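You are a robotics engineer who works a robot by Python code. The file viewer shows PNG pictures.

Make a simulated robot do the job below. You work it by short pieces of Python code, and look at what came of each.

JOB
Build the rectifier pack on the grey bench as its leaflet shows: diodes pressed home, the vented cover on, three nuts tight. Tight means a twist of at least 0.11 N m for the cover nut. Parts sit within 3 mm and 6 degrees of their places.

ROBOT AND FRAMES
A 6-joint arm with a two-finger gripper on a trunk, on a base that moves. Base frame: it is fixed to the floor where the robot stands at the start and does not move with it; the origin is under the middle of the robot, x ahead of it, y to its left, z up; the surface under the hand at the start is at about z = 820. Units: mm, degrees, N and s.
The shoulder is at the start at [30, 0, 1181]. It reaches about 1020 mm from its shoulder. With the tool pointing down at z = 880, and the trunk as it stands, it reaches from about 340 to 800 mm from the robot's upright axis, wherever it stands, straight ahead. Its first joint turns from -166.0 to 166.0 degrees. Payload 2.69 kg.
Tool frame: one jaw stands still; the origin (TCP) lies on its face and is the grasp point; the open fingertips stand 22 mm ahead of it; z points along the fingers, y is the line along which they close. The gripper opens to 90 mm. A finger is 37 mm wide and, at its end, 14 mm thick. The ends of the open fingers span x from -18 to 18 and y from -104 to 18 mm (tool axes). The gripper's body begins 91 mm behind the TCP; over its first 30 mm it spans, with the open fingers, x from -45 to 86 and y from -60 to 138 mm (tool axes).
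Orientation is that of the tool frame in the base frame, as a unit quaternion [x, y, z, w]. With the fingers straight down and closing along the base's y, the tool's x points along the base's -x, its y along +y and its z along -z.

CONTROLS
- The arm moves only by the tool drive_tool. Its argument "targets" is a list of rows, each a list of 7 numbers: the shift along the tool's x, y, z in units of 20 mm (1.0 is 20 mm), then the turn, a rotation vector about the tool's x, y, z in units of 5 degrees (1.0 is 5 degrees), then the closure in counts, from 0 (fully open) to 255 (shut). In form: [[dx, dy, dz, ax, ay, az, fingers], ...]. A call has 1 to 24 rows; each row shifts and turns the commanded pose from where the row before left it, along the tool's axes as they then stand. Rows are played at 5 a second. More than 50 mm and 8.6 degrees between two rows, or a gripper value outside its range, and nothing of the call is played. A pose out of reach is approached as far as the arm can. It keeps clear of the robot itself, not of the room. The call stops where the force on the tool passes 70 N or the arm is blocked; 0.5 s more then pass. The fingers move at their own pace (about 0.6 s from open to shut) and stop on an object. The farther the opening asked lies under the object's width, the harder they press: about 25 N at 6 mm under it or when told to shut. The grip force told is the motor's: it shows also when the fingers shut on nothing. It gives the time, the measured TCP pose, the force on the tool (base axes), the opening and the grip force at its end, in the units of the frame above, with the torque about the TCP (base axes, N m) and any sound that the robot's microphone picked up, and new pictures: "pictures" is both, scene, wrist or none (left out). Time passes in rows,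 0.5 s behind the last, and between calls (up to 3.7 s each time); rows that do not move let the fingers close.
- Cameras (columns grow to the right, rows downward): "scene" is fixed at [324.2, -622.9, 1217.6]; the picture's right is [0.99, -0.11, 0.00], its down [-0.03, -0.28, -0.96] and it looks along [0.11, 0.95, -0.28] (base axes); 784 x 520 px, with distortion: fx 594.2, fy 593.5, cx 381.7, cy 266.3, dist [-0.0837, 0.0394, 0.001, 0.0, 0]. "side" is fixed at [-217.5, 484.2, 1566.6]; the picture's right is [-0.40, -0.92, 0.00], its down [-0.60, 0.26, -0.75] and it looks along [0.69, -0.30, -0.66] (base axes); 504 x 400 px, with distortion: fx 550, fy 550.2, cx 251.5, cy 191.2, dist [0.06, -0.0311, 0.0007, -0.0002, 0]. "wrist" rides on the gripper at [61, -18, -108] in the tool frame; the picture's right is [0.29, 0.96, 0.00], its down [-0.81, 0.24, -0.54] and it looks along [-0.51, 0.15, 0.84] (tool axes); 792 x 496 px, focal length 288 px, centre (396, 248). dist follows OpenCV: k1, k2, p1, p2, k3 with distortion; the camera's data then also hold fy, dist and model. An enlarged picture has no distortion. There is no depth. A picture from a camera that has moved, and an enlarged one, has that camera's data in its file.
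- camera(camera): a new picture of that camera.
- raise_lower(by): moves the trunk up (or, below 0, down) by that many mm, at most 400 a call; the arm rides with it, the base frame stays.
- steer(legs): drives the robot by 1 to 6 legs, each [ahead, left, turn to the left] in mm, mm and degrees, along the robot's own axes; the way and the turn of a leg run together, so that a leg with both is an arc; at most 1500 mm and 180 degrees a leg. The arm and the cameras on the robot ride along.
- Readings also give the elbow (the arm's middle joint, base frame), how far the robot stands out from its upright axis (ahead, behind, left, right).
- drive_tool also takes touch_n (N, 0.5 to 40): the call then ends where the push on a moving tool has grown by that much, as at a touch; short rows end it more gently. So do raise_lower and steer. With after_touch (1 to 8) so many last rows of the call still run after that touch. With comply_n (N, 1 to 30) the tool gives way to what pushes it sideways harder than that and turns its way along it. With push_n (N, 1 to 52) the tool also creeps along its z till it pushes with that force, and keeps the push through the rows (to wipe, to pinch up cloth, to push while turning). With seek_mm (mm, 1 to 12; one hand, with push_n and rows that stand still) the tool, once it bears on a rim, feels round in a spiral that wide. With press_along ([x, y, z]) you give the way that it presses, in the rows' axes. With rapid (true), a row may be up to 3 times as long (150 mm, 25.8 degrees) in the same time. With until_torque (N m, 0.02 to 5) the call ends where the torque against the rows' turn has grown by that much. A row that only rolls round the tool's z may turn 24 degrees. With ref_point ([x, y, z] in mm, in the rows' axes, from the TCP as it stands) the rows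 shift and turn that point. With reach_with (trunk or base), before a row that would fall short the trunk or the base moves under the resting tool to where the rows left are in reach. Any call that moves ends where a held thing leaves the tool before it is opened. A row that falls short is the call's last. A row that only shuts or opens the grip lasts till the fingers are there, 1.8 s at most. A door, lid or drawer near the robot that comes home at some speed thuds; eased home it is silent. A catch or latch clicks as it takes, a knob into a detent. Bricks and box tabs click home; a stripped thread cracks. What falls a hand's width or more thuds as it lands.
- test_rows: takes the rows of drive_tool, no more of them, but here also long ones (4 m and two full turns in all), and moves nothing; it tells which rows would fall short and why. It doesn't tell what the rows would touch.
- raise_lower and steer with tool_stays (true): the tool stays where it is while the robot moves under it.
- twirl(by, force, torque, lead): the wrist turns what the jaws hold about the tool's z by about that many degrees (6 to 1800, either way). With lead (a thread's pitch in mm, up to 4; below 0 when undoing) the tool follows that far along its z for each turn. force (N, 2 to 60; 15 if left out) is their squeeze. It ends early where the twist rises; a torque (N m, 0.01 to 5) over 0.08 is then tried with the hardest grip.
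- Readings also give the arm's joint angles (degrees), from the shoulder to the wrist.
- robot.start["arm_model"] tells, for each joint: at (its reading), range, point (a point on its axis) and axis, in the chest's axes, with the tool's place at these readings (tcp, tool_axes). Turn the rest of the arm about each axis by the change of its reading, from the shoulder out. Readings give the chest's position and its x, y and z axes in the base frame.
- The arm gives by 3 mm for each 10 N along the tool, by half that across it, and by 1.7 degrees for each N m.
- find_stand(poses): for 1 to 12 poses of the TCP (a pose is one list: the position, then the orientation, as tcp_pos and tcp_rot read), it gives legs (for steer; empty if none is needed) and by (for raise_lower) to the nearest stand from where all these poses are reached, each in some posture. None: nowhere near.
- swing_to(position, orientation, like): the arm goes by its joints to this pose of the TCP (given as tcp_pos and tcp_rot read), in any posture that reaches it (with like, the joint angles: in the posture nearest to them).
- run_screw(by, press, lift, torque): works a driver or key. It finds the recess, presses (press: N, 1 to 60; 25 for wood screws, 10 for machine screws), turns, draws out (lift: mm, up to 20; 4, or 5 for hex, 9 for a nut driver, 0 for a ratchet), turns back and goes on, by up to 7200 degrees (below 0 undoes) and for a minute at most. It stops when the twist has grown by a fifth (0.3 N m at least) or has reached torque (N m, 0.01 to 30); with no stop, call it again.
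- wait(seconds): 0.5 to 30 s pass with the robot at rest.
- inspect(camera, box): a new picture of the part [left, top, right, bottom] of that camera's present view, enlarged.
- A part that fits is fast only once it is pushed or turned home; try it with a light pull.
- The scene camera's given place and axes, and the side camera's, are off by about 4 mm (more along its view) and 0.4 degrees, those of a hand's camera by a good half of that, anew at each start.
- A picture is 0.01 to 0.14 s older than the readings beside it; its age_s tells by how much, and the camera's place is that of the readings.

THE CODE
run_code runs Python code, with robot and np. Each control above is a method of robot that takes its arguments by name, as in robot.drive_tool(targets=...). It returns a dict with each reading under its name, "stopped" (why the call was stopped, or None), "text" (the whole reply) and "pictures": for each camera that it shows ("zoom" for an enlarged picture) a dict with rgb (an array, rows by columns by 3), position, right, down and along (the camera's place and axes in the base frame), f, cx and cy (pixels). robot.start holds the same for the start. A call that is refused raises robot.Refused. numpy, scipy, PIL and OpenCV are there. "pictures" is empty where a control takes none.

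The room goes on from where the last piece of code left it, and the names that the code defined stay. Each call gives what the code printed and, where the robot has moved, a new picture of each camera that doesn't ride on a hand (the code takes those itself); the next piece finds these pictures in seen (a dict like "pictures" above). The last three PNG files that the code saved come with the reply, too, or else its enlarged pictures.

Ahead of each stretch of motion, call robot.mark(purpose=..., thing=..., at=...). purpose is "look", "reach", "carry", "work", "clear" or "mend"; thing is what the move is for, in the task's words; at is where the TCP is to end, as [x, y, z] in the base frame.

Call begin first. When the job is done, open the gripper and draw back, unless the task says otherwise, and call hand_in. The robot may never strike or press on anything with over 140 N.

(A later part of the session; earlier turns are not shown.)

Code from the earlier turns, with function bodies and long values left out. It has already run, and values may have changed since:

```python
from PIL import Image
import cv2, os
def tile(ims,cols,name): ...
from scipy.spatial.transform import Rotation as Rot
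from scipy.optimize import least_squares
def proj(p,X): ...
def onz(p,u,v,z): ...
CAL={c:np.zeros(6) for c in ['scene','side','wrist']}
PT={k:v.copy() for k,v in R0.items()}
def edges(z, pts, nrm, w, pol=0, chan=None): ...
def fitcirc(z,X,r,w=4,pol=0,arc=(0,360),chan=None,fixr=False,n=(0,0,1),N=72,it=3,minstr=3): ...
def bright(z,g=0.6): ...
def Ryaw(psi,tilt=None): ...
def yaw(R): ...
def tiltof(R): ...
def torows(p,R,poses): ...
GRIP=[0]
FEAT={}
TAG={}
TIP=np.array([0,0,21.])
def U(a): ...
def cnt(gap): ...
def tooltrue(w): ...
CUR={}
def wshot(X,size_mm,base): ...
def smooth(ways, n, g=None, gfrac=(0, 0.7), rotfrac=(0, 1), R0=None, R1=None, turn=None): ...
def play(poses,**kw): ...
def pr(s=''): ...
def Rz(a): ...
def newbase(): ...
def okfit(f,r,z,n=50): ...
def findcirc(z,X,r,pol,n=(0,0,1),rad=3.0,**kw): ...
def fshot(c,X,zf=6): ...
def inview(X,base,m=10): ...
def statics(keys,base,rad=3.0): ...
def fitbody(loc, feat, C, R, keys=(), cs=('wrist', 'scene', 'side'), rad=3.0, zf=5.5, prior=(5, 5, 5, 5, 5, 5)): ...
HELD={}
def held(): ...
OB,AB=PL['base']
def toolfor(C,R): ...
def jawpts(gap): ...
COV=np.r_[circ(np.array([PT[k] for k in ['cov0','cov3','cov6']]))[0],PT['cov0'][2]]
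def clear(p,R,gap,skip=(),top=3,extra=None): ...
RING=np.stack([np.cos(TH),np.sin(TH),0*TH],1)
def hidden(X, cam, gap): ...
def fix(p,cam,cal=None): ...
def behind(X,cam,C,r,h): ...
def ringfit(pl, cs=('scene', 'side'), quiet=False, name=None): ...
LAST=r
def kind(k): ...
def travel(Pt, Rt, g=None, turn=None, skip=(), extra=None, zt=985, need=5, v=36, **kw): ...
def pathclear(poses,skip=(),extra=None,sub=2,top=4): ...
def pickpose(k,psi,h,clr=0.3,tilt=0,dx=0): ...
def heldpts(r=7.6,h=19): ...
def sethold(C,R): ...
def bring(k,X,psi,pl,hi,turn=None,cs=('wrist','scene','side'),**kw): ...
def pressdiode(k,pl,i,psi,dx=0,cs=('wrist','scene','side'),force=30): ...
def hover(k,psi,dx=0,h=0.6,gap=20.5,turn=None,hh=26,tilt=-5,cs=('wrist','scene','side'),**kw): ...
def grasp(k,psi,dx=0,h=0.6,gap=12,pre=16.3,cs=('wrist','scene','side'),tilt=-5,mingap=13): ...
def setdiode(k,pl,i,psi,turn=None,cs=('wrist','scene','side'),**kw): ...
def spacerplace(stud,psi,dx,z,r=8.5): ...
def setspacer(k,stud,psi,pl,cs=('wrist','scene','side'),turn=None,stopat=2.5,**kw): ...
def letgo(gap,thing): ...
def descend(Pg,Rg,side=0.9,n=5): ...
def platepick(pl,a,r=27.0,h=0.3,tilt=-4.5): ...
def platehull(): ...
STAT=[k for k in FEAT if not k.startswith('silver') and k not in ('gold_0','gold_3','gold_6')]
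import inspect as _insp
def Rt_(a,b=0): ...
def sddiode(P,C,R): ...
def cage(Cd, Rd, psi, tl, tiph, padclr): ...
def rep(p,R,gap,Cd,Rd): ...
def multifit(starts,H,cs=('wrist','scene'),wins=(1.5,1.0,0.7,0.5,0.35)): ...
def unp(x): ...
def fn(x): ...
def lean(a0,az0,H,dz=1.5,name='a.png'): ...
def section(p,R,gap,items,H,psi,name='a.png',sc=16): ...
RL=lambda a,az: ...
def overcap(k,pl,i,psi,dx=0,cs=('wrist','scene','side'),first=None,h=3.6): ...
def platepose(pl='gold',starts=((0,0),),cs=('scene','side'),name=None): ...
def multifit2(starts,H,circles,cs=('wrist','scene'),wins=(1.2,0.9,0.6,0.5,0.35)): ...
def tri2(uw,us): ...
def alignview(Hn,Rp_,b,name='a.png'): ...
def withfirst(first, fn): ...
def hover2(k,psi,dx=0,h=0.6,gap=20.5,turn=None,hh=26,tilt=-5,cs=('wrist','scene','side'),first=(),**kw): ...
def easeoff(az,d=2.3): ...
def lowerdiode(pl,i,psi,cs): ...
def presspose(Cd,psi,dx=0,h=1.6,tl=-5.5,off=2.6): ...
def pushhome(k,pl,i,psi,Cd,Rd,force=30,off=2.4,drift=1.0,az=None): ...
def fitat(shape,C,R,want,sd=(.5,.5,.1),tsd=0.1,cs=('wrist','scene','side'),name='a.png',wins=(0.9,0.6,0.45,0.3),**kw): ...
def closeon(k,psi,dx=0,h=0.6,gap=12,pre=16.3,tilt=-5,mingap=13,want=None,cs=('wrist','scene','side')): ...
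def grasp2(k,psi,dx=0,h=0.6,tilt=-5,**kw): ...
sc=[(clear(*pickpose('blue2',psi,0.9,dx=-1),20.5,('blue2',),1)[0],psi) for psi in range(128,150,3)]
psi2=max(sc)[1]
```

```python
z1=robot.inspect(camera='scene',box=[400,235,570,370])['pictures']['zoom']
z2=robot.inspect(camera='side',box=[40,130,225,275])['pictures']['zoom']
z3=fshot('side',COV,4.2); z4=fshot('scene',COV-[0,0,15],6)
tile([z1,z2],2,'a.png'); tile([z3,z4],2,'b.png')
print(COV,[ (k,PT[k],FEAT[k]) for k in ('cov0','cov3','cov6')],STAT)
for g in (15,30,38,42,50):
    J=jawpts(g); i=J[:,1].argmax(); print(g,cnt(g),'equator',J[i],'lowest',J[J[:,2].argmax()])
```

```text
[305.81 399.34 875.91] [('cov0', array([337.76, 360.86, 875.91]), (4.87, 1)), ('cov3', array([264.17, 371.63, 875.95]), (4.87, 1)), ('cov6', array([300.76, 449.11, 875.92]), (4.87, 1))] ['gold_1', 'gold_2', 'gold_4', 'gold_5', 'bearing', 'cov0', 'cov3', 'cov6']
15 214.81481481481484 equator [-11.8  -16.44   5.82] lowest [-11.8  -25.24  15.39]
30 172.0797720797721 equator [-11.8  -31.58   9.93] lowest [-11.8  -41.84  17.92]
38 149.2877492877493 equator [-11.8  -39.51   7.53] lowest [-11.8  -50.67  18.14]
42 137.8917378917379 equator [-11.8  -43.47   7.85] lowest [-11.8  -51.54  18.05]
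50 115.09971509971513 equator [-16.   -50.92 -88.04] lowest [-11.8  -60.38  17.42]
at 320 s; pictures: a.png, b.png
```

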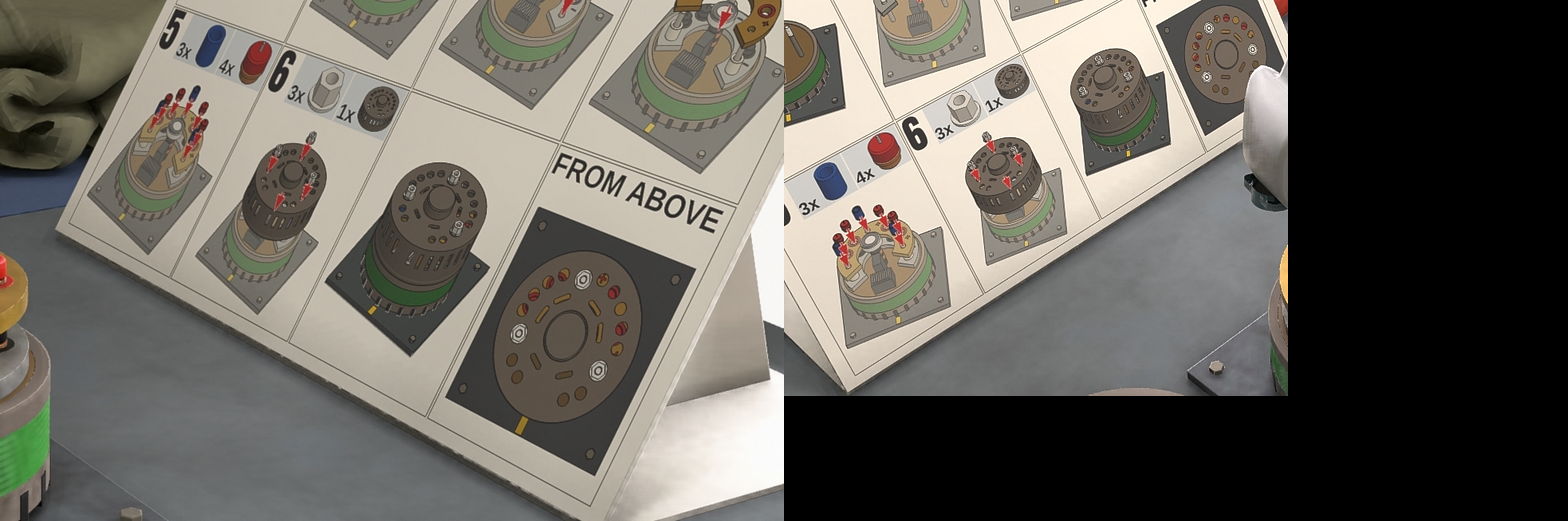

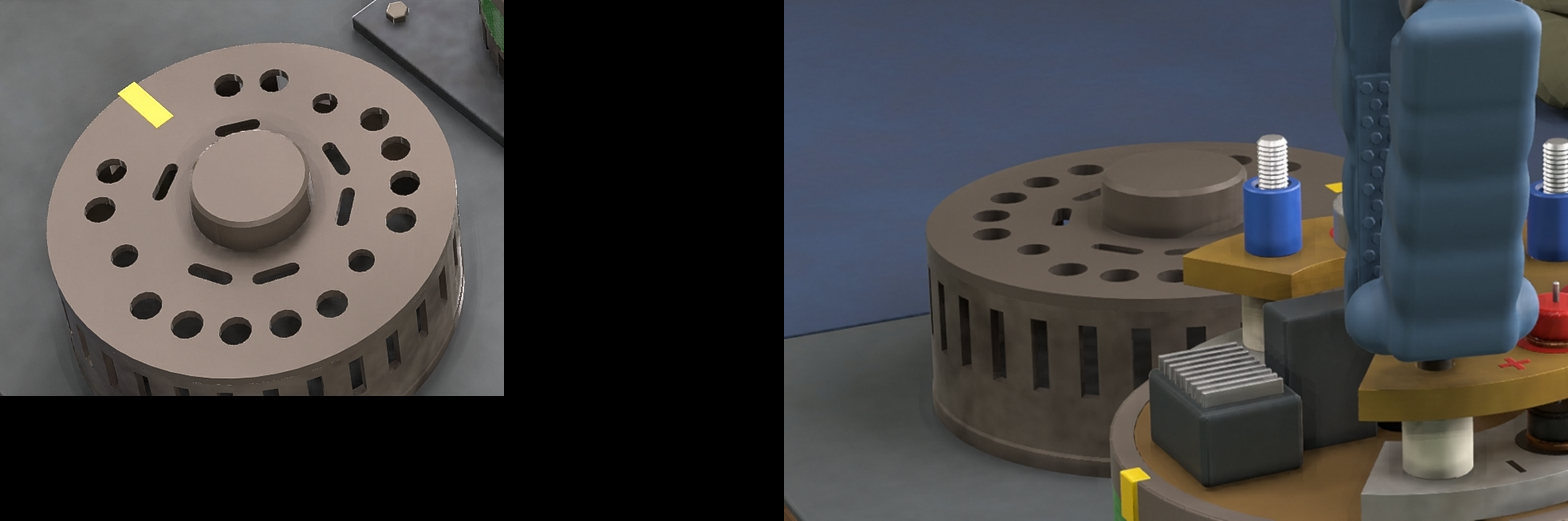

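```python
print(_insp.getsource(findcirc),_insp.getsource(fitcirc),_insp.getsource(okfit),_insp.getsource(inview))
zc=fshot('side',COV,4.2); qc=fix(zc,'side')
# angles of the holes, from the darkness along the circle r=53
an=np.arange(-180,180,0.5); 
g_=cv2.GaussianBlur(zc['rgb'].astype(np.float32).mean(2),(0,0),1)
uv=proj(qc,COV+np.stack([53*np.cos(np.radians(an)),53*np.sin(np.radians(an)),0*an],1)); v=cv2.remap(g_,uv[:,0].astype(np.float32)[None],uv[:,1].astype(np.float32)[None],cv2.INTER_LINEAR)[0]
from scipy import ndimage
lab,n=ndimage.label(v<np.percentile(v,80)*0.72); HO=[]
for j in range(1,n+1):
    a=an[lab==j].mean()
    if (lab==j).sum()<8: continue
    stud=min(abs(a-s_) for s_ in (-50.3,-146.35,95.9))<4
    f=findcirc(zc,COV+(50 if stud else 55)*U(a),4.87 if stud else 5.5,1,rad=3.5)
    X=f['X'] if 'X' in f else onz(qc,*f['uv'],COV[2]); d=X-COV
    print('%.1f'%a,stud,'r %.2f ang %.2f'%(np.hypot(*d[:2]),np.degrees(np.arctan2(d[1],d[0]))),{k:np.round(w,2) for k,w in f.items() if np.isscalar(w)}); HO.append((stud,X))
```

```text
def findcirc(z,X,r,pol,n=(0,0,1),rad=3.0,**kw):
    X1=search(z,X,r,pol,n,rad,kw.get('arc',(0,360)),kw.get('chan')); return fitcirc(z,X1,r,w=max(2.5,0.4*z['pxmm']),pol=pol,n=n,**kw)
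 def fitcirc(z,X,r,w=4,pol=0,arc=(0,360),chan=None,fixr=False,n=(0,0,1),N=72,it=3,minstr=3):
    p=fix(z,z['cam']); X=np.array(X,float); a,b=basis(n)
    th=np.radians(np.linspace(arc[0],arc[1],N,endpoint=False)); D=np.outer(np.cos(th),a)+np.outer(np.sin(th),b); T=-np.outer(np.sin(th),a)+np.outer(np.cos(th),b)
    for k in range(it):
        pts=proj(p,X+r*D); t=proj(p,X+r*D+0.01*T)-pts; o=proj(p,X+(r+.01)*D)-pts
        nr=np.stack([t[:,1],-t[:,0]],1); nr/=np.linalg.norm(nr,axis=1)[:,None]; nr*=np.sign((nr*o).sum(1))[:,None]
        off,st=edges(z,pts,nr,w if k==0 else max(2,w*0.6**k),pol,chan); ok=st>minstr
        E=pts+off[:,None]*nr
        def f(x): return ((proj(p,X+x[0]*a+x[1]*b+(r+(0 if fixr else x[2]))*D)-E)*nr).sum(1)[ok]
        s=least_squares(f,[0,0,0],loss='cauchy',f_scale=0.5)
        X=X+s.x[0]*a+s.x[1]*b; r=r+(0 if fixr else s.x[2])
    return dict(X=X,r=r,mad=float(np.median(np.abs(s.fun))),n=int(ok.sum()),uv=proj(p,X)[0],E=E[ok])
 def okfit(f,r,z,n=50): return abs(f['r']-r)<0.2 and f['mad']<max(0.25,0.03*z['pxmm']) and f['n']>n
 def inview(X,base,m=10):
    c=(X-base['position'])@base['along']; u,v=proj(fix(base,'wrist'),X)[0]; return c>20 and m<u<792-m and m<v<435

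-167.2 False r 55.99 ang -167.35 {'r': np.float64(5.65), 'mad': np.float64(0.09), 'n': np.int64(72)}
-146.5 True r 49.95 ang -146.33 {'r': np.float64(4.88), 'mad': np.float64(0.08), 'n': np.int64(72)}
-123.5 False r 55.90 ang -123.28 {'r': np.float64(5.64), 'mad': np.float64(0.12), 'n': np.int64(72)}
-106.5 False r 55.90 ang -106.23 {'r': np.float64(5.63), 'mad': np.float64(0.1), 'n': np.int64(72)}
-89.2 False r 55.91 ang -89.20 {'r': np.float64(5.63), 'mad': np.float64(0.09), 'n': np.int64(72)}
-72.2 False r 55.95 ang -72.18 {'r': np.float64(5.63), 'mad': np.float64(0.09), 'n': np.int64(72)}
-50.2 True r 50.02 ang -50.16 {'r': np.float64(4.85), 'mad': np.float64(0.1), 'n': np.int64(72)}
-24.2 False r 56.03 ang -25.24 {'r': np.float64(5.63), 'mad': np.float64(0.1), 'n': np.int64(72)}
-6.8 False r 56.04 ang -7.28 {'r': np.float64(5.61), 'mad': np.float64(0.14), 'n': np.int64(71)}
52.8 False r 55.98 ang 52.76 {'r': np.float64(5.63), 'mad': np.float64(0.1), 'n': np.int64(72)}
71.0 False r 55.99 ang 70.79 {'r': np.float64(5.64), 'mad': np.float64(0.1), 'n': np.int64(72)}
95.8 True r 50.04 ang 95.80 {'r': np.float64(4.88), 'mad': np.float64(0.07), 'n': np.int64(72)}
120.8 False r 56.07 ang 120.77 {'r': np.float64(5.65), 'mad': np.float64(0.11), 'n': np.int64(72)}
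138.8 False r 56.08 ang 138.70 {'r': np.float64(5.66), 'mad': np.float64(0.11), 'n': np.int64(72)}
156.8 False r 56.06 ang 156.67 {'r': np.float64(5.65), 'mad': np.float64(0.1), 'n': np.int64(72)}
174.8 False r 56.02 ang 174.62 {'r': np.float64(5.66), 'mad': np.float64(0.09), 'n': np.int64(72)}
at 320 s; pictures: 3855_zoom.png
```

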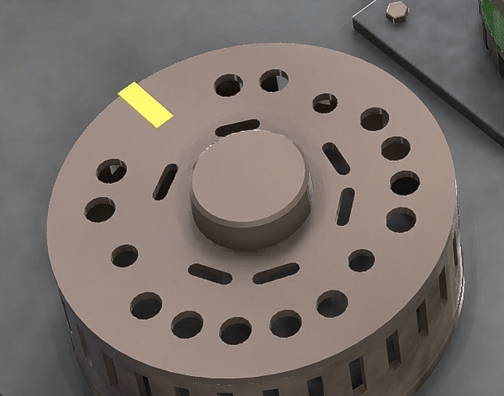

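```python
CANG=[0,96,242,-21,23,40,57,74,121,139,199,217,267,285,303,321]
CLOC=np.array([(50 if i<3 else 56)*U(a) for i,a in enumerate(CANG)]); CFEAT=[(4.87,1)]*3+[(5.64,1)]*13
STAT[:]=[k for k in STAT if not k.startswith('cov')]
COVR=Rz(-146.27); COV0=COV.copy()
def coverpick(C,psi,tl=-2.5,h=0.8,clr=0.4):
    R=Ryaw(psi,(tl,0,0)); T=C+U(psi)*(21+1.3+clr+(13-h)*np.tan(np.radians(-tl)))+[0,0,h]; return T-R@TIP,R
PSC=97; Pg,Rg=coverpick(COV,PSC); print(clear(Pg,Rg,50,(),5), clear(Pg,Rg,42,(),3))
letgo(20.5,'blue sleeve')
Ph=Pg+[0,0,21]+1.5*U(PSC)
poses=travel(Ph,Rg,g=cnt(51),v=29)
robot.mark(purpose='reach',thing='vented cover',at=Pg.tolist()); r=play(poses)
COV,COVR=fitbody(CLOC,CFEAT,COV,COVR,keys=STAT,zf=4.2,prior=(.5,.5,.2,.1,.1,.5)); print('off aim',CUR['p']-Ph)
b=newbase(); tile([b,fshot('side',COV,4.2)],2,'a.png'); ringfit('gold',name='b.png')
```

```text
[(0.2, 'fix', 'knob'), (0.8, 'fix', 'cover'), (1.7, 'jaw', 'cover'), (7.2, 'jaw', 'knob'), (70.4, 'jaw', 'body')] [(-0.7, 'jaw', 'knob'), (0.2, 'fix', 'knob'), (0.8, 'fix', 'cover')]
t 322.3 tcp [368.6 165.9 973.4] yaw 97.91 tilt [-1.58 -0.34] F [0.0, 0.3, 0.3] T [0.02, 0.01, -0.01] gap 19.7 grip 0.2 stopped None q [-25.0, 21.9, 0.0, 135.2, 3.9, 22.1, 13.5]
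11 rows (0.5, 0) [(7.8, 10, 'fix', 'knob'), (12.1, 0, 'fix', 'studB'), (14.9, 0, 'fix', 'bearing'), (15.3, 10, 'jaw', 'knob')]
t 324.9 tcp [302.  423.4 919.8] yaw 96.88 tilt [-2.64 -0.04] F [-0.1, 0.0, -0.3] T [0.02, -0.01, 0.01] gap 50.5 grip 0.1 stopped None q [-56.5, 38.6, 0.0, 114.1, 3.7, 25.1, 46.2]
wr0:0.3 wr12:0.3 sc0:0.5 sc3:0.5 sc4:0.5 sc5:0.6 sc12:0.7 sc13:0.2 sc14:0.2 sc15:0.5 si0:0.5 si2:0.1 si3:0.4 si4:0.6 si5:0.7 si6:0.7 si9:0.5 si10:0.5 si11:0.3 si12:0.1 si13:0.2 si14:0.3 si15:0.5
  centre [305.7 399.4 876. ] angle -146.26 normal(deg) [-0.02  0.01] sd [0.05 0.05 0.07 0.07 0.08 0.05]
  hand tool [303.46 423.5  919.21] tip [303.39 424.48 898.24] yaw 96.97 tilt [-2.69 -0.14]
  reading corr [ 0.73  1.26  1.6  -0.02 -0.01  0.08] sd [0.32 0.3  0.25]
off aim [0.55 0.51 0.52]
gold moved [0.   0.01 0.01] now off the base [ -0.31   0.64 -30.63] -0.01 [118, 182] inliers 0.82 sd [0.02 0.02 0.02]
at 325 s; pictures: scene, side, a.png, b.png
```

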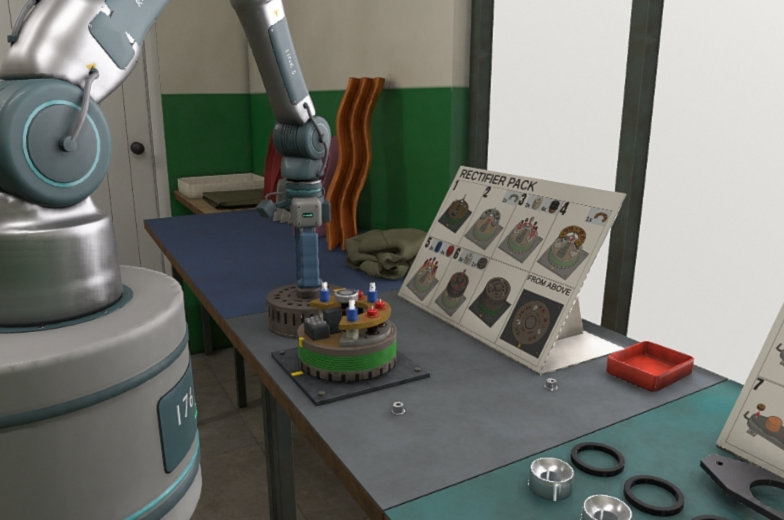

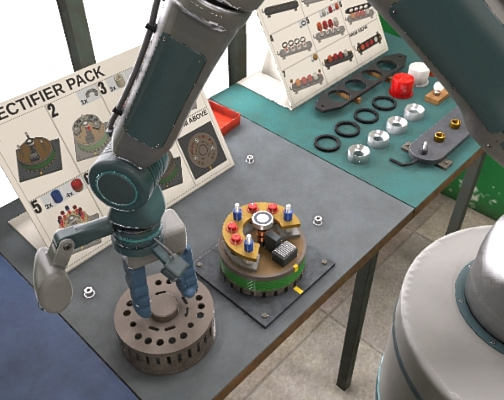

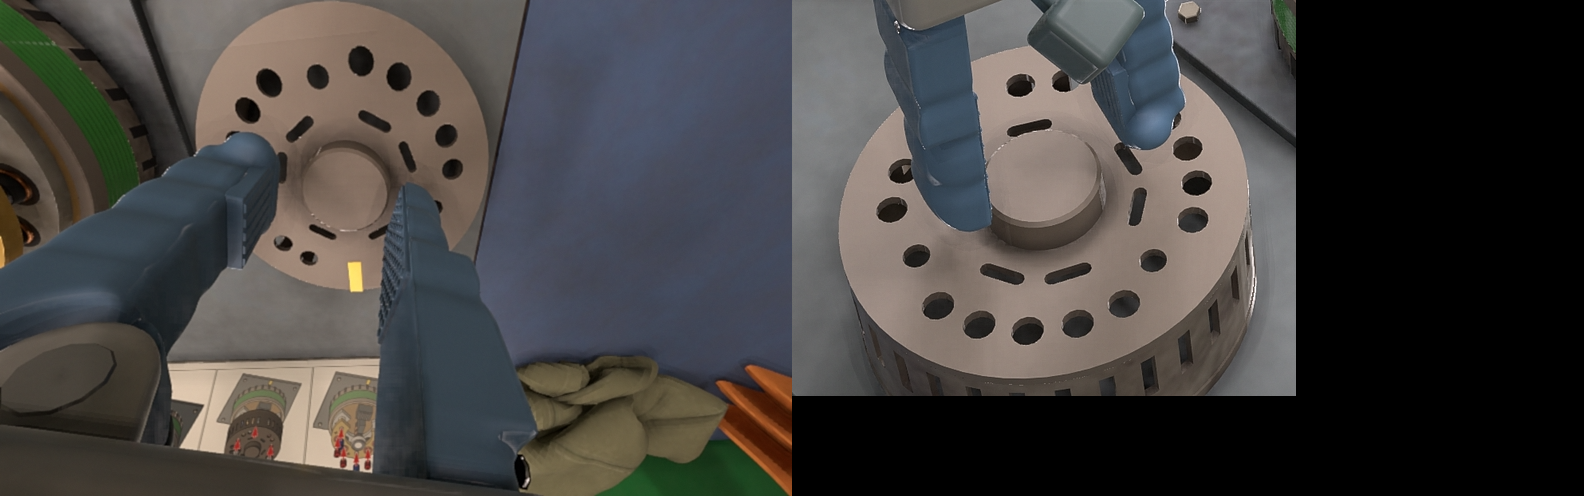

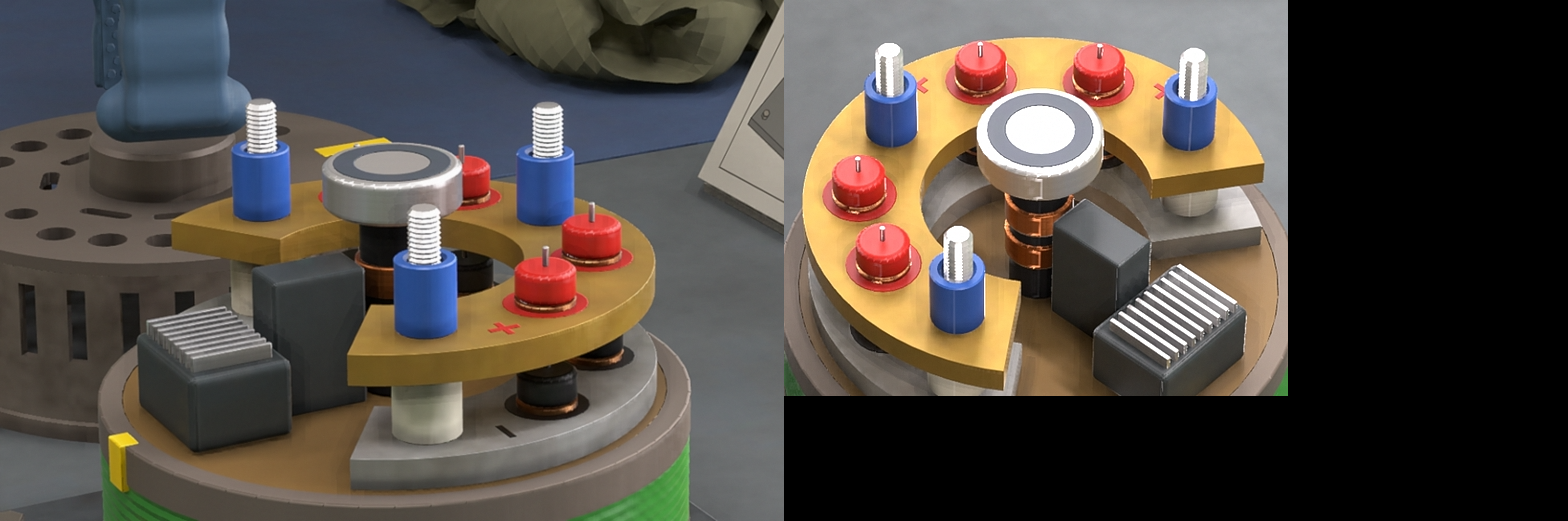

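```python
def coverfit(C,R,keys=(),cs=('wrist','scene','side'),prior=(3,3,3,2,2,2),wins=(2.0,1.2,0.7,0.45,0.35),name=None,hprior=(1.5,1.5,1.2,.12,.12,.12),want=None,quiet=False):
    base=newbase(); tag=base['tag']; TAG[tag]=np.zeros(6); p,Rt=tooltrue(base)
    if want is not None:
        J=np.zeros((3,3))
        for j in range(3):
            TAG[tag][j]=1; J[:,j]=tooltrue(base)[0]-p; TAG[tag][j]=0
        TAG[tag][:3]=np.linalg.solve(J,np.array(want)-p); p,Rt=tooltrue(base)
    CUR.update(p=p,R=Rt); st=statics(keys,base) if keys else []; zs=[]
    for c in cs:
        if c!='wrist': zs.append((fshot(c,C,4.2 if c=='side' else 6),list(range(16))))
        else:
            for i in range(16):
                X=C+R@CLOC[i]
                if inview(X,base) and not hidden(X[None],fix(base,'wrist')['position'],LAST['finger_gap']+1)[0]: zs.append((wshot(X,45,base),[i]))
    x=np.r_[np.zeros(6),TAG[tag]]; C0,R0_=np.array(C),R
    def unp(x): return C0+x[:3],Rot.from_rotvec(np.radians(x[3:6])).as_matrix()@R0_
    for w in wins:
        C,R=unp(x); TAG[tag]=x[6:]; p,Rt=tooltrue(base); CUR.update(p=p,R=Rt); M=[]
        for z,idx in zs:
            q=fix(z,z['cam']); loc=np.vstack([CLOC[i]+CFEAT[i][0]*RING[::2] for i in idx]); cen=np.repeat(CLOC[idx],36,0); X=C+loc@R.T
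            uv=proj(q,X); U4=uv.reshape(-1,36,2); t=(np.roll(U4,-1,1)-np.roll(U4,1,1)).reshape(-1,2); nr=np.stack([t[:,1],-t[:,0]],1); nr/=np.linalg.norm(nr,axis=1)[:,None]; nr*=np.sign(((uv-proj(q,C+cen@R.T))*nr).sum(1))[:,None]
            vis=~hidden(X,q['position'],LAST['finger_gap']+1)&~behind(X,q['position'],C-[0,0,0],21.6,14.6)
            hh,ww=z['rgb'].shape[:2]; vis&=(uv[:,0]>8)&(uv[:,0]<ww-8)&(uv[:,1]>8)&(uv[:,1]<hh-8)
            if vis.sum()<5: continue
            off,sg=edges(z,uv[vis],nr[vis],max(2,w*z['pxmm']),1); ok=sg>3; M.append((z,loc[vis][ok],nr[vis][ok],(uv[vis]+off[:,None]*nr[vis])[ok]))
        def fn(x):
            C,R=unp(x); cal=CAL['wrist']+x[6:]
            o=[((proj(fix(z,z['cam'],cal if z['cam']=='wrist' else None),C+loc@R.T)-E)*nr).sum(1)/z['pxmm']/max(0.15,0.3*w) for z,loc,nr,E in M if len(E)]
            return np.concatenate(o+[(proj(fix(z,'wrist',cal),X)[0]-uv)/0.7 for X,z,uv,k in st])
        def full(x): e=fn(x); return np.r_[np.sign(e)*np.sqrt(np.log1p(e*e)),x[:6]/np.array(prior),x[6:]/np.array(hprior)]
        s=least_squares(full,x); x=s.x
    C,R=unp(x); TAG[tag]=x[6:]; p,Rt=tooltrue(base); CUR.update(p=p,R=Rt); e=fn(x); i=0; agg={}
    for z,loc,nr,E in M: agg.setdefault(z['cam'],[]).extend(np.abs(e[i:i+len(E)])<1.2); i+=len(E)
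    sd=np.sqrt(np.diag(np.linalg.inv(s.jac.T@s.jac)))
    if not quiet:
        print({k:(len(v),round(float(np.mean(v)),2)) for k,v in agg.items()},[m[3] for m in st])
        print('  cover',C,'angle %.2f'%np.degrees(np.arctan2(R[1,0],R[0,0])),'normal(deg)',np.degrees(R[:2,2]),'sd',sd[:6],'in tool',(C-p)@Rt,np.degrees(R[:,2]@Rt)[:2]); pr('  hand')
    if name:
        ims=[]; loc=np.vstack([CLOC[i]+CFEAT[i][0]*RING[::4] for i in range(16)])
        for z in [wshot(C+(fix(base,'wrist')['position']-C)*[.3,.3,0],130,base)]+[z for z,idx in zs if z['cam']!='wrist']:
            im=z['rgb'].copy()
            for m in proj(fix(z,z['cam']),C+loc@R.T): cv2.circle(im,(int(m[0]*16),int(m[1]*16)),12,(0,255,0),-1,cv2.LINE_AA,4)
            ims.append(im)
        tile(ims,2,name)
    return C,R,base
COV,COVR,b=coverfit(COV,COVR,prior=(.3,.3,.2,.1,.1,.3),name='a.png',want=CUR['p'])
z=wshot(COV+[0,0,13],70,b); q=fix(z,'wrist'); im=bright(z,.8)['rgb'].copy()
for r_,h_,col in ((21,0,(255,0,0)),(21,13,(0,255,0)),(19.7,14.3,(0,0,255))):
    for m in proj(q,COV+r_*RING+[0,0,h_]): cv2.circle(im,(int(m[0]*16),int(m[1]*16)),14,col,-1,cv2.LINE_AA,4)
Image.fromarray(im).save('b.png')
```

```text
{'wrist': (357, 0.96), 'scene': (388, 0.88), 'side': (469, 0.91)} []
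  cover [305.76 399.4  875.94] angle -146.25 normal(deg) [-0.02  0.  ] sd [0.01 0.01 0.01 0.01 0.02 0.01] in tool [  0.81 -26.18  42.08] [-0.16  2.59]
  hand tool [303.5  423.56 919.17] tip [303.45 424.51 898.19] yaw 96.94 tilt [-2.59 -0.18]
at 325 s; pictures: a.png, b.png
```

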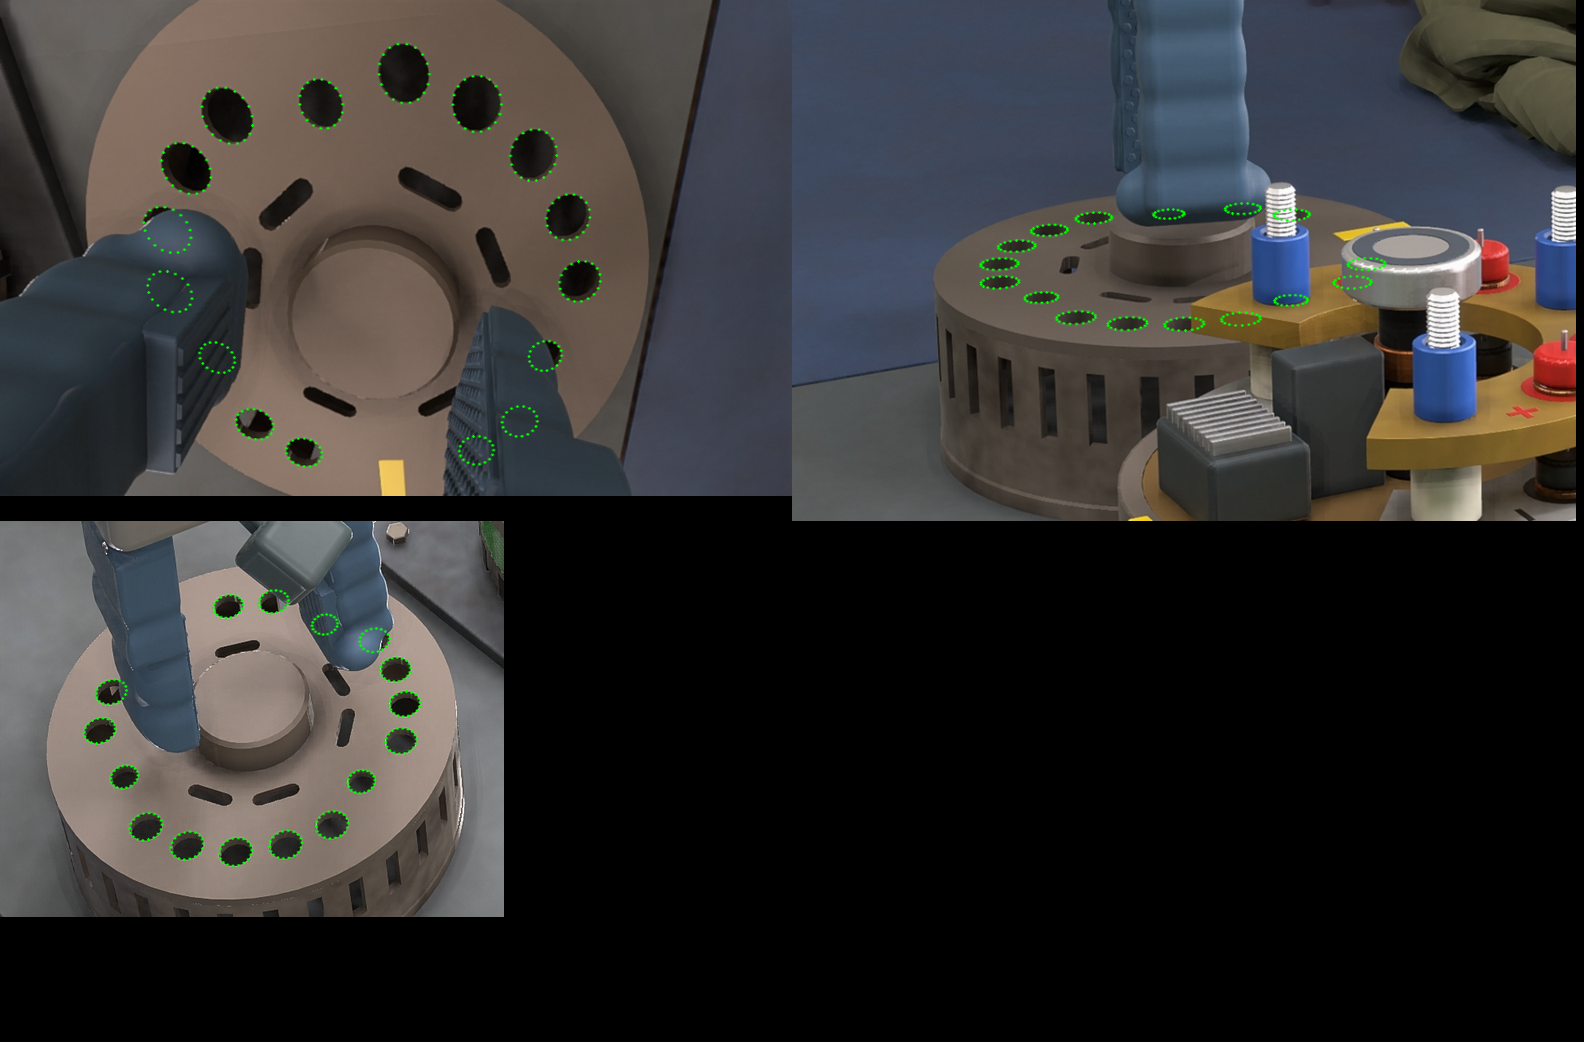

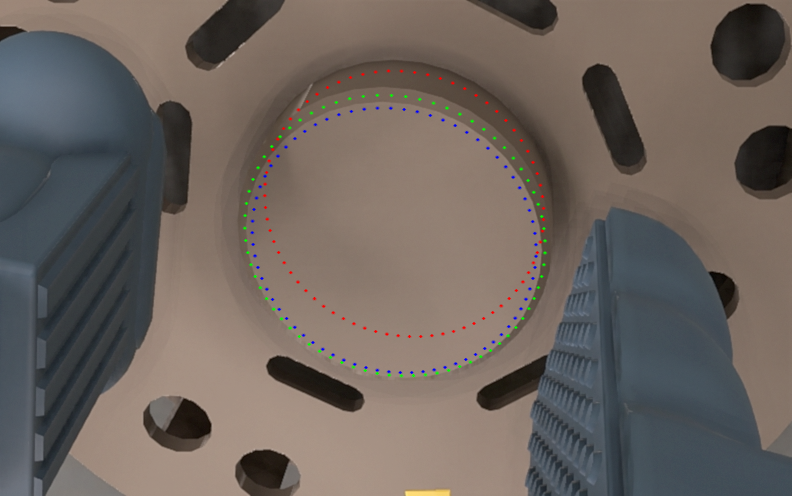

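```python
def coverpick(C,psi,tl=-2.5,h=0.8,clr=0.4):
    R=Ryaw(psi,(tl,0,0)); T=C+U(psi)*(22+1.3+clr+(12.2-h)*np.tan(np.radians(-tl)))+[0,0,h]; return T-R@TIP,R
Pg,Rg=coverpick(COV,PSC,tl=-2.7,h=0.9,clr=0.5)
r=play(descend(Pg,Rg,side=0.7)); 
COV,COVR,b=coverfit(COV,COVR,prior=(.3,.3,.2,.1,.1,.3),name='a.png',want=CUR['p'])
p,Rt=CUR['p'],CUR['R']; Pg2,_=coverpick(COV,yaw(Rt),tl=tiltof(Rt)[0],h=0.8,clr=0.3); print('to go',(Pg2-p)@Ryaw(yaw(Rt)), clear(p,Rt,50.5,(),4))
```

```text
t 326.6 tcp [301.7 422.  899.2] yaw 96.87 tilt [-2.67  0.53] F [-1.0, -0.5, 0.2] T [0.0, -0.01, -0.03] gap 50.5 grip 0.1 stopped None q [-56.3, 41.3, 0.0, 113.9, 5.3, 23.0, 44.6]
{'wrist': (348, 0.97), 'scene': (386, 0.89), 'side': (416, 0.91)} []
  cover [305.77 399.4  875.92] angle -146.25 normal(deg) [-0.   -0.01] sd [0.01 0.01 0.01 0.01 0.02 0.01] in tool [ -0.77 -24.4   20.28] [0.39 2.66]
  hand tool [302.32 422.59 897.31] tip [302.07 423.54 876.33] yaw 96.90 tilt [-2.66  0.39]
to go [-0.63 -0.27 -0.39] [(0.2, 'fix', 'cover'), (1.1, 'jaw', 'cover'), (1.3, 'fix', 'knob'), (6.6, 'jaw', 'knob')]
at 327 s; pictures: scene, side, a.png
```

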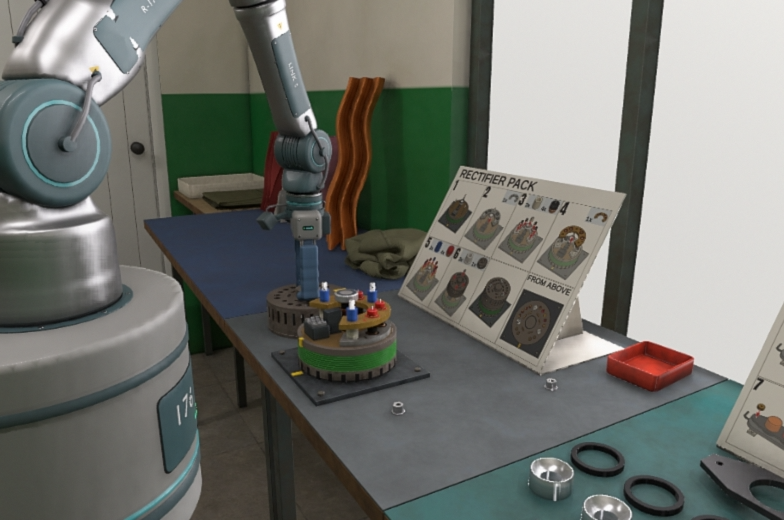

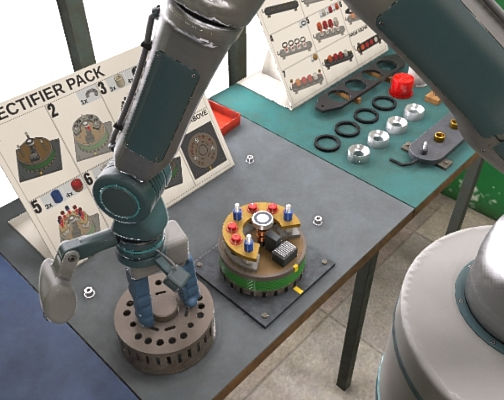

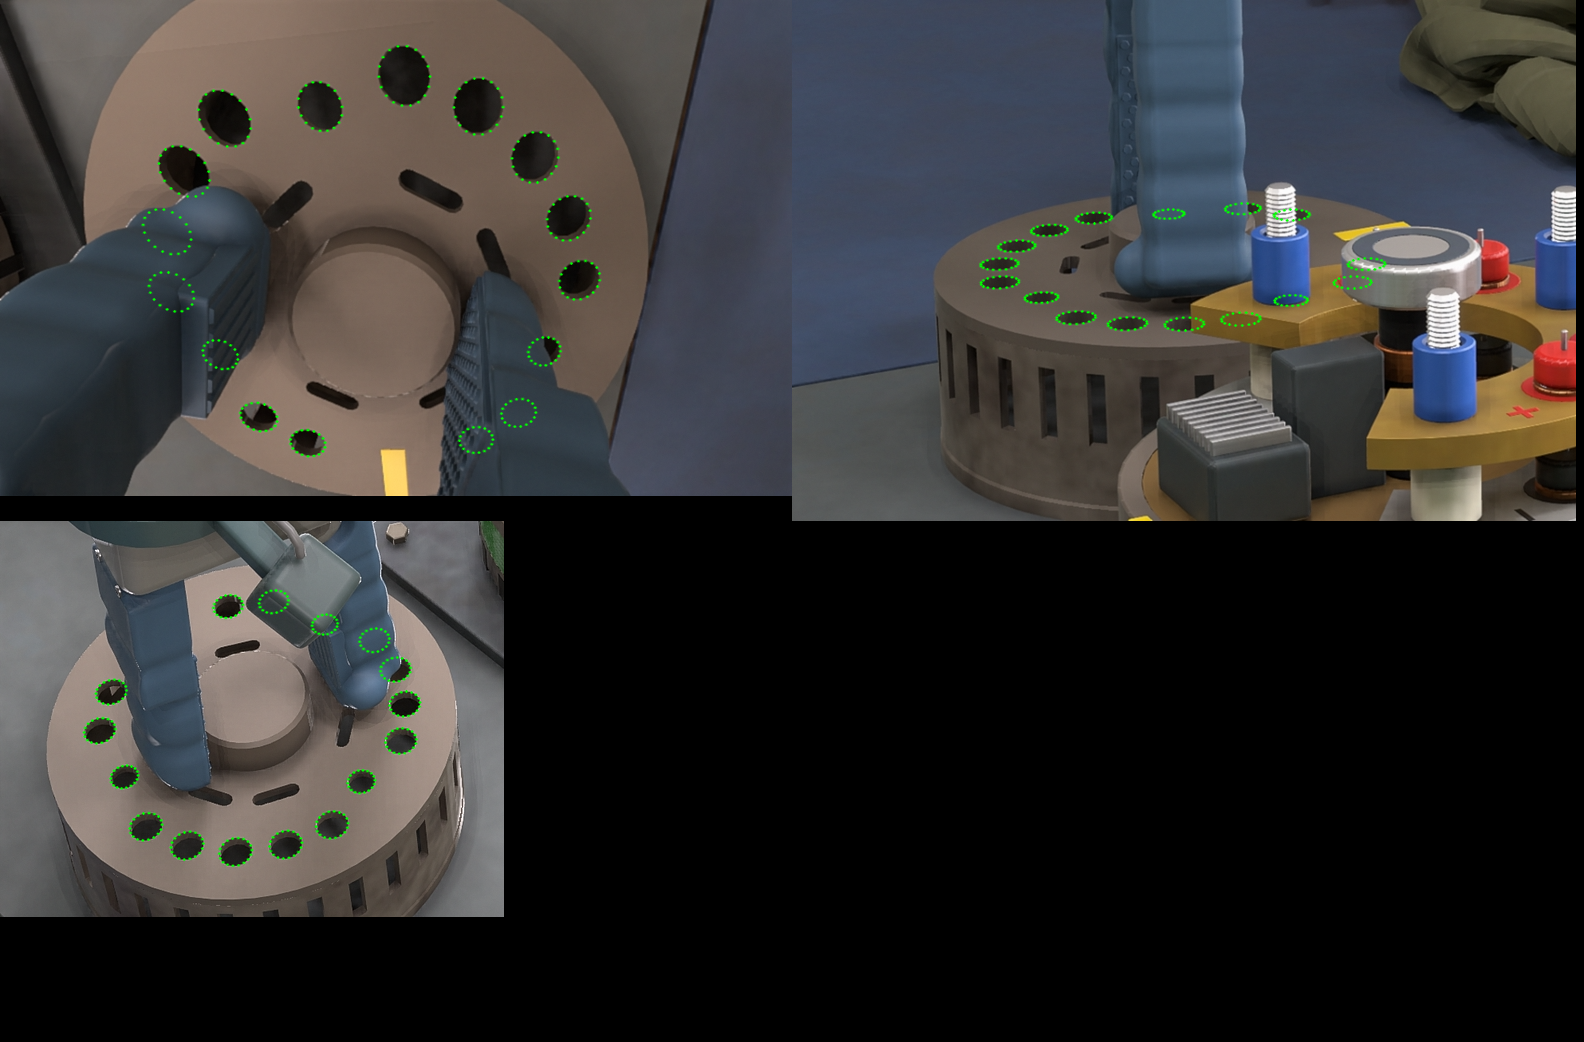

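```python
p,Rt=CUR['p'],CUR['R']
r=play([(p,Rt,cnt(45.3))]*2+[(p,Rt,cnt(36))]*2)
C,R,b=coverfit(COV,COVR,prior=(1,1,.5,1,1,1),want=p); sethold(C,R); assert 40<r['finger_gap']<45 and r['grasp_force']>15 and np.degrees(np.hypot(*R[:2,2]))<2
p,Rt=CUR['p'],CUR['R']
PLC=np.r_[OB[:2],937.9]; robot.mark(purpose='carry',thing='vented cover',at=toolfor(PLC,Rz(AB))[0].tolist())
r=play([(p+[0,0,h],Rt,GRIP[0]) for h in (2,6,12,16)])
C,R,b=coverfit(*held(),prior=(3,3,3,3,3,1),name='a.png',want=CUR['p'],wins=(3,2,1.2,.7,.45,.35)); sethold(C,R)
```

```text
t 327.9 tcp [301.6 421.9 899.2] yaw 96.87 tilt [-2.67  0.41] F [0.4, 0.1, -0.8] T [-0.07, -0.04, -0.07] gap 43.7 grip 20.5 stopped None q [-56.4, 41.3, 0.0, 113.8, 5.1, 23.2, 45.0]
  > mean force: [0.42, -0.22, 1.1]
{'wrist': (350, 0.97), 'scene': (390, 0.88), 'side': (425, 0.93)} []
  cover [305.62 399.62 875.93] angle -146.07 normal(deg) [ 0.01 -0.  ] sd [0.01 0.01 0.01 0.01 0.02 0.01] in tool [ -0.69 -24.04  20.33] [0.42 2.58]
  hand tool [302.36 422.5  897.33] tip [302.09 423.42 876.35] yaw 96.76 tilt [-2.58  0.43]
t 329.1 tcp [300.5 419.8 914.1] yaw 96.98 tilt [-2.67  0.53] F [0.8, -1.0, -2.7] T [0.08, -0.01, -0.01] gap 43.3 grip 23.9 stopped None q [-56.3, 39.2, 0.0, 114.2, 5.1, 24.8, 44.7]
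{'wrist': (352, 0.97), 'scene': (456, 0.98), 'side': (435, 0.92)} []
  cover [305.78 399.08 892.29] angle -144.83 normal(deg) [ 0.19 -0.28] sd [0.01 0.01 0.01 0.01 0.01 0.01] in tool [ -0.99 -23.88  20.46] [0.39 2.42]
  hand tool [302.24 421.7  913.87] tip [301.92 422.67 892.89] yaw 96.91 tilt [-2.72  0.55]
at 329 s; pictures: scene, side, a.png
```

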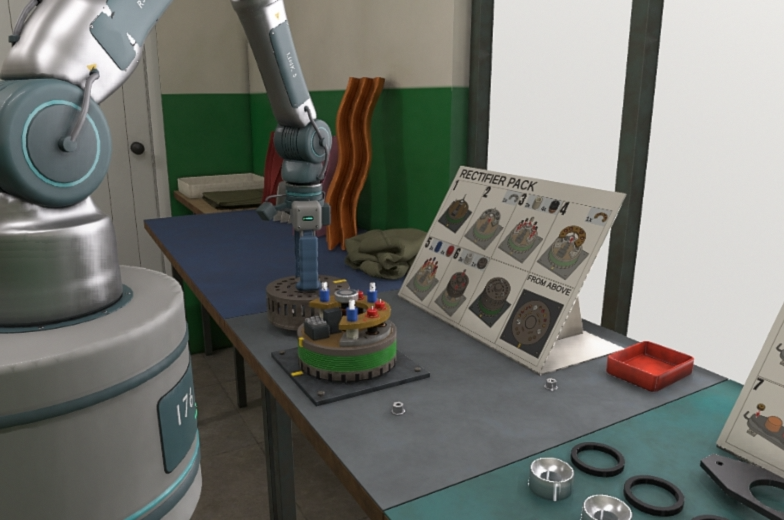

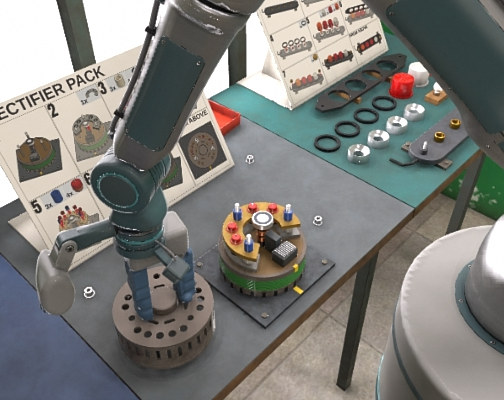

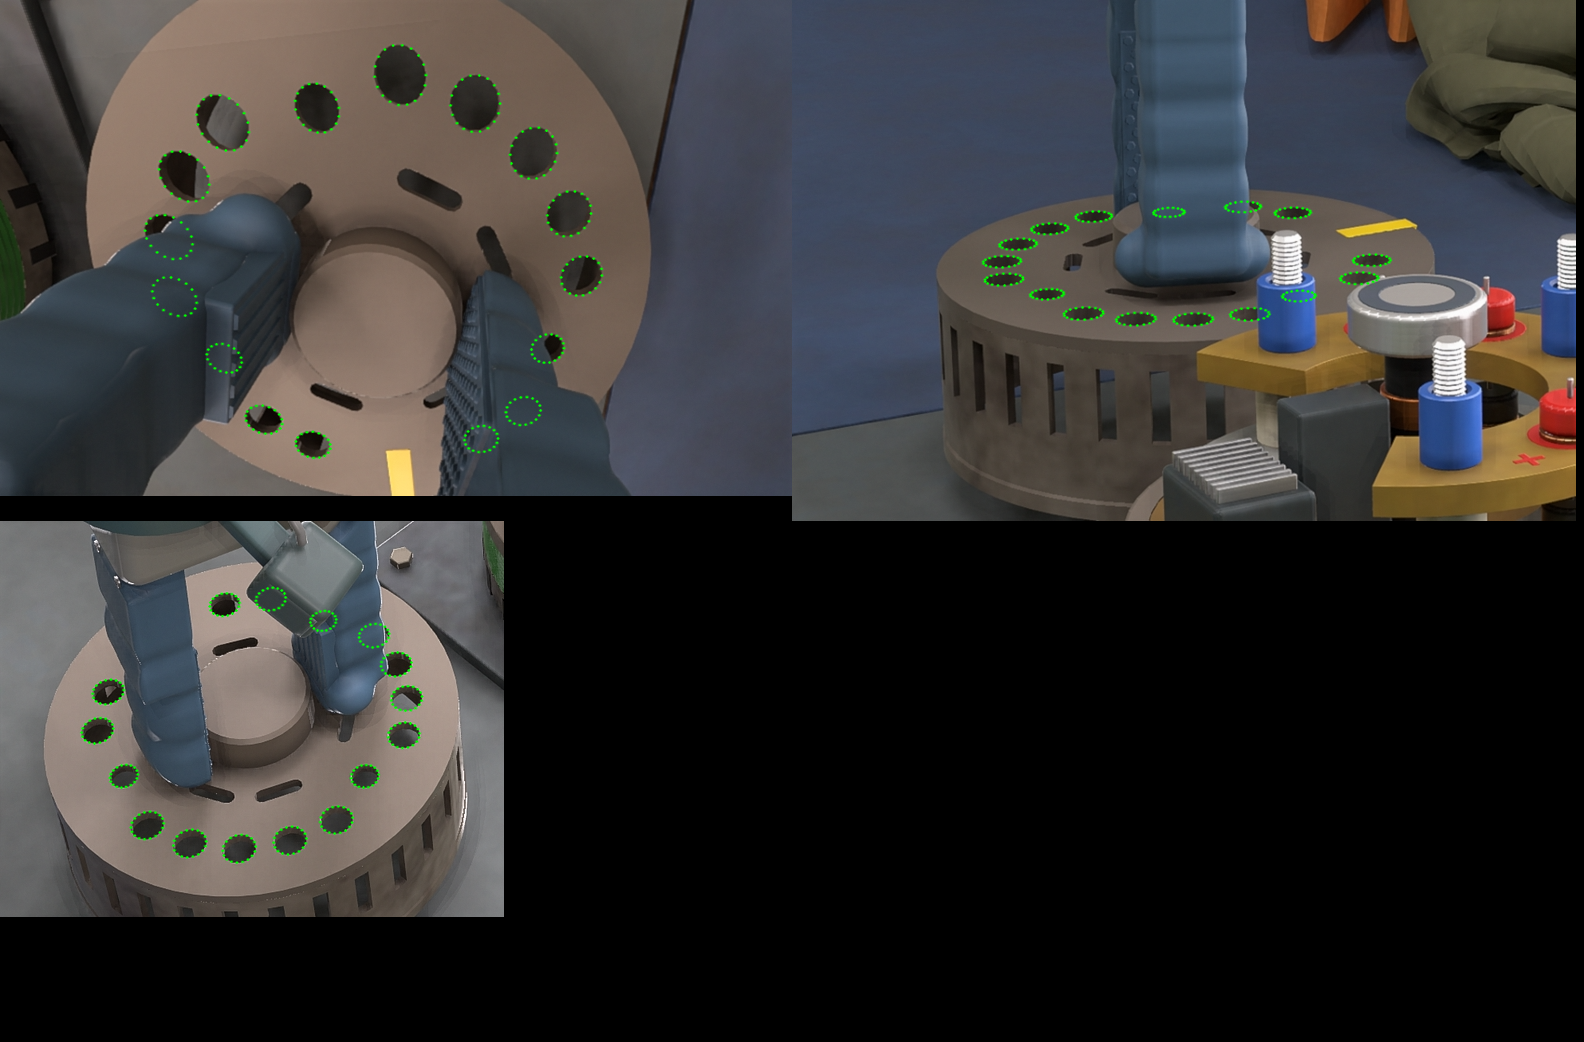

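```python
def covpts(): return HELD['c']+np.vstack([RING[::2]*76+[0,0,z] for z in (0,-20,-40,-55)]+[RING[::2]*r_+[0,0,-55] for r_ in (20,40,50,60)])@HELD['R'].T
C,R=held(); a0=np.degrees(np.arctan2(R[1,0],R[0,0])); turn=(AB-a0)%360; Ct=np.r_[OB[:2],1010.]; d=(Ct-C)*[1,1,0]
ways=[C,C+[0,0,70],np.r_[(C+0.05*d)[:2],1028],np.r_[(C+0.5*d)[:2],1030],np.r_[(Ct-0.06*d)[:2],1024],Ct]
n=24; pts=[q for q,_,_ in smooth(ways,n,R0=CUR['R'],R1=CUR['R'])]
w=np.r_[0.35,0.75,np.ones(n-4),0.7,0.3]; cum=np.cumsum(w)/w.sum(); print('deg per row',turn*w.max()/w.sum())
N0=R@Rz(-a0); poses=[]
for q,s in zip(pts,cum):
    Rc=Rot.from_rotvec(Rot.from_matrix(N0).as_rotvec()*(1-s)).as_matrix()@Rz(a0+turn*s); poses.append((*toolfor(q,Rc),GRIP[0]))
c=pathclear(poses,('cover','knob'),covpts(),top=6); print(c)
rows=torows(CUR['p'],CUR['R'],poses); print(max(np.linalg.norm(r_[:3])*20 for r_ in rows),max(np.linalg.norm(r_[3:6])*5 for r_ in rows))
t=robot.test_rows(targets=rows)['text']; print(t)
assert c[0][0]>6 and 'every row is in reach' in t
r=play(poses)
C,R,b=coverfit(*held(),prior=(4,4,4,3,3,3),name='a.png',want=CUR['p'],wins=(4,3,2,1.2,.7,.45,.35),hprior=(4,4,4,.12,.12,.12)); sethold(C,R); print('off',C-Ct)
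```

```text
deg per row 8.074873217603704
[(7.8, 23, 'held', 'studA'), (7.8, 23, 'held', 'studB'), (7.8, 23, 'held', 'studC'), (13.0, 23, 'held', 'bearing'), (21.0, 23, 'held', 'blue1'), (21.0, 23, 'held', 'blue2')]
23.740014024490918 8.074886777163599
every row is in reach
t 334.3 tcp [ 369.   184.1 1031.9] yaw 275.38 tilt [-2.2   0.47] F [0.5, 0.7, -2.4] T [-0.04, -0.01, 0.01] gap 43.3 grip 24.1 stopped None q [-30.0, 15.3, 0.0, 131.3, -4.2, 33.7, -151.9]
{'wrist': (309, 0.94), 'scene': (438, 0.94), 'side': (325, 0.93)} []
  cover [ 365.58  204.14 1010.13] angle 33.67 normal(deg) [-0.12 -0.13] sd [0.01 0.01 0.01 0.01 0.01 0.02] in tool [ -0.93 -23.87  20.38] [0.38 2.39]
  hand tool [ 368.5   181.26 1031.45] tip [ 368.76  180.45 1010.47] yaw 275.40 tilt [-2.27  0.5 ]
off [-0.54 -3.38  0.13]
at 334 s; pictures: scene, side, a.png
```

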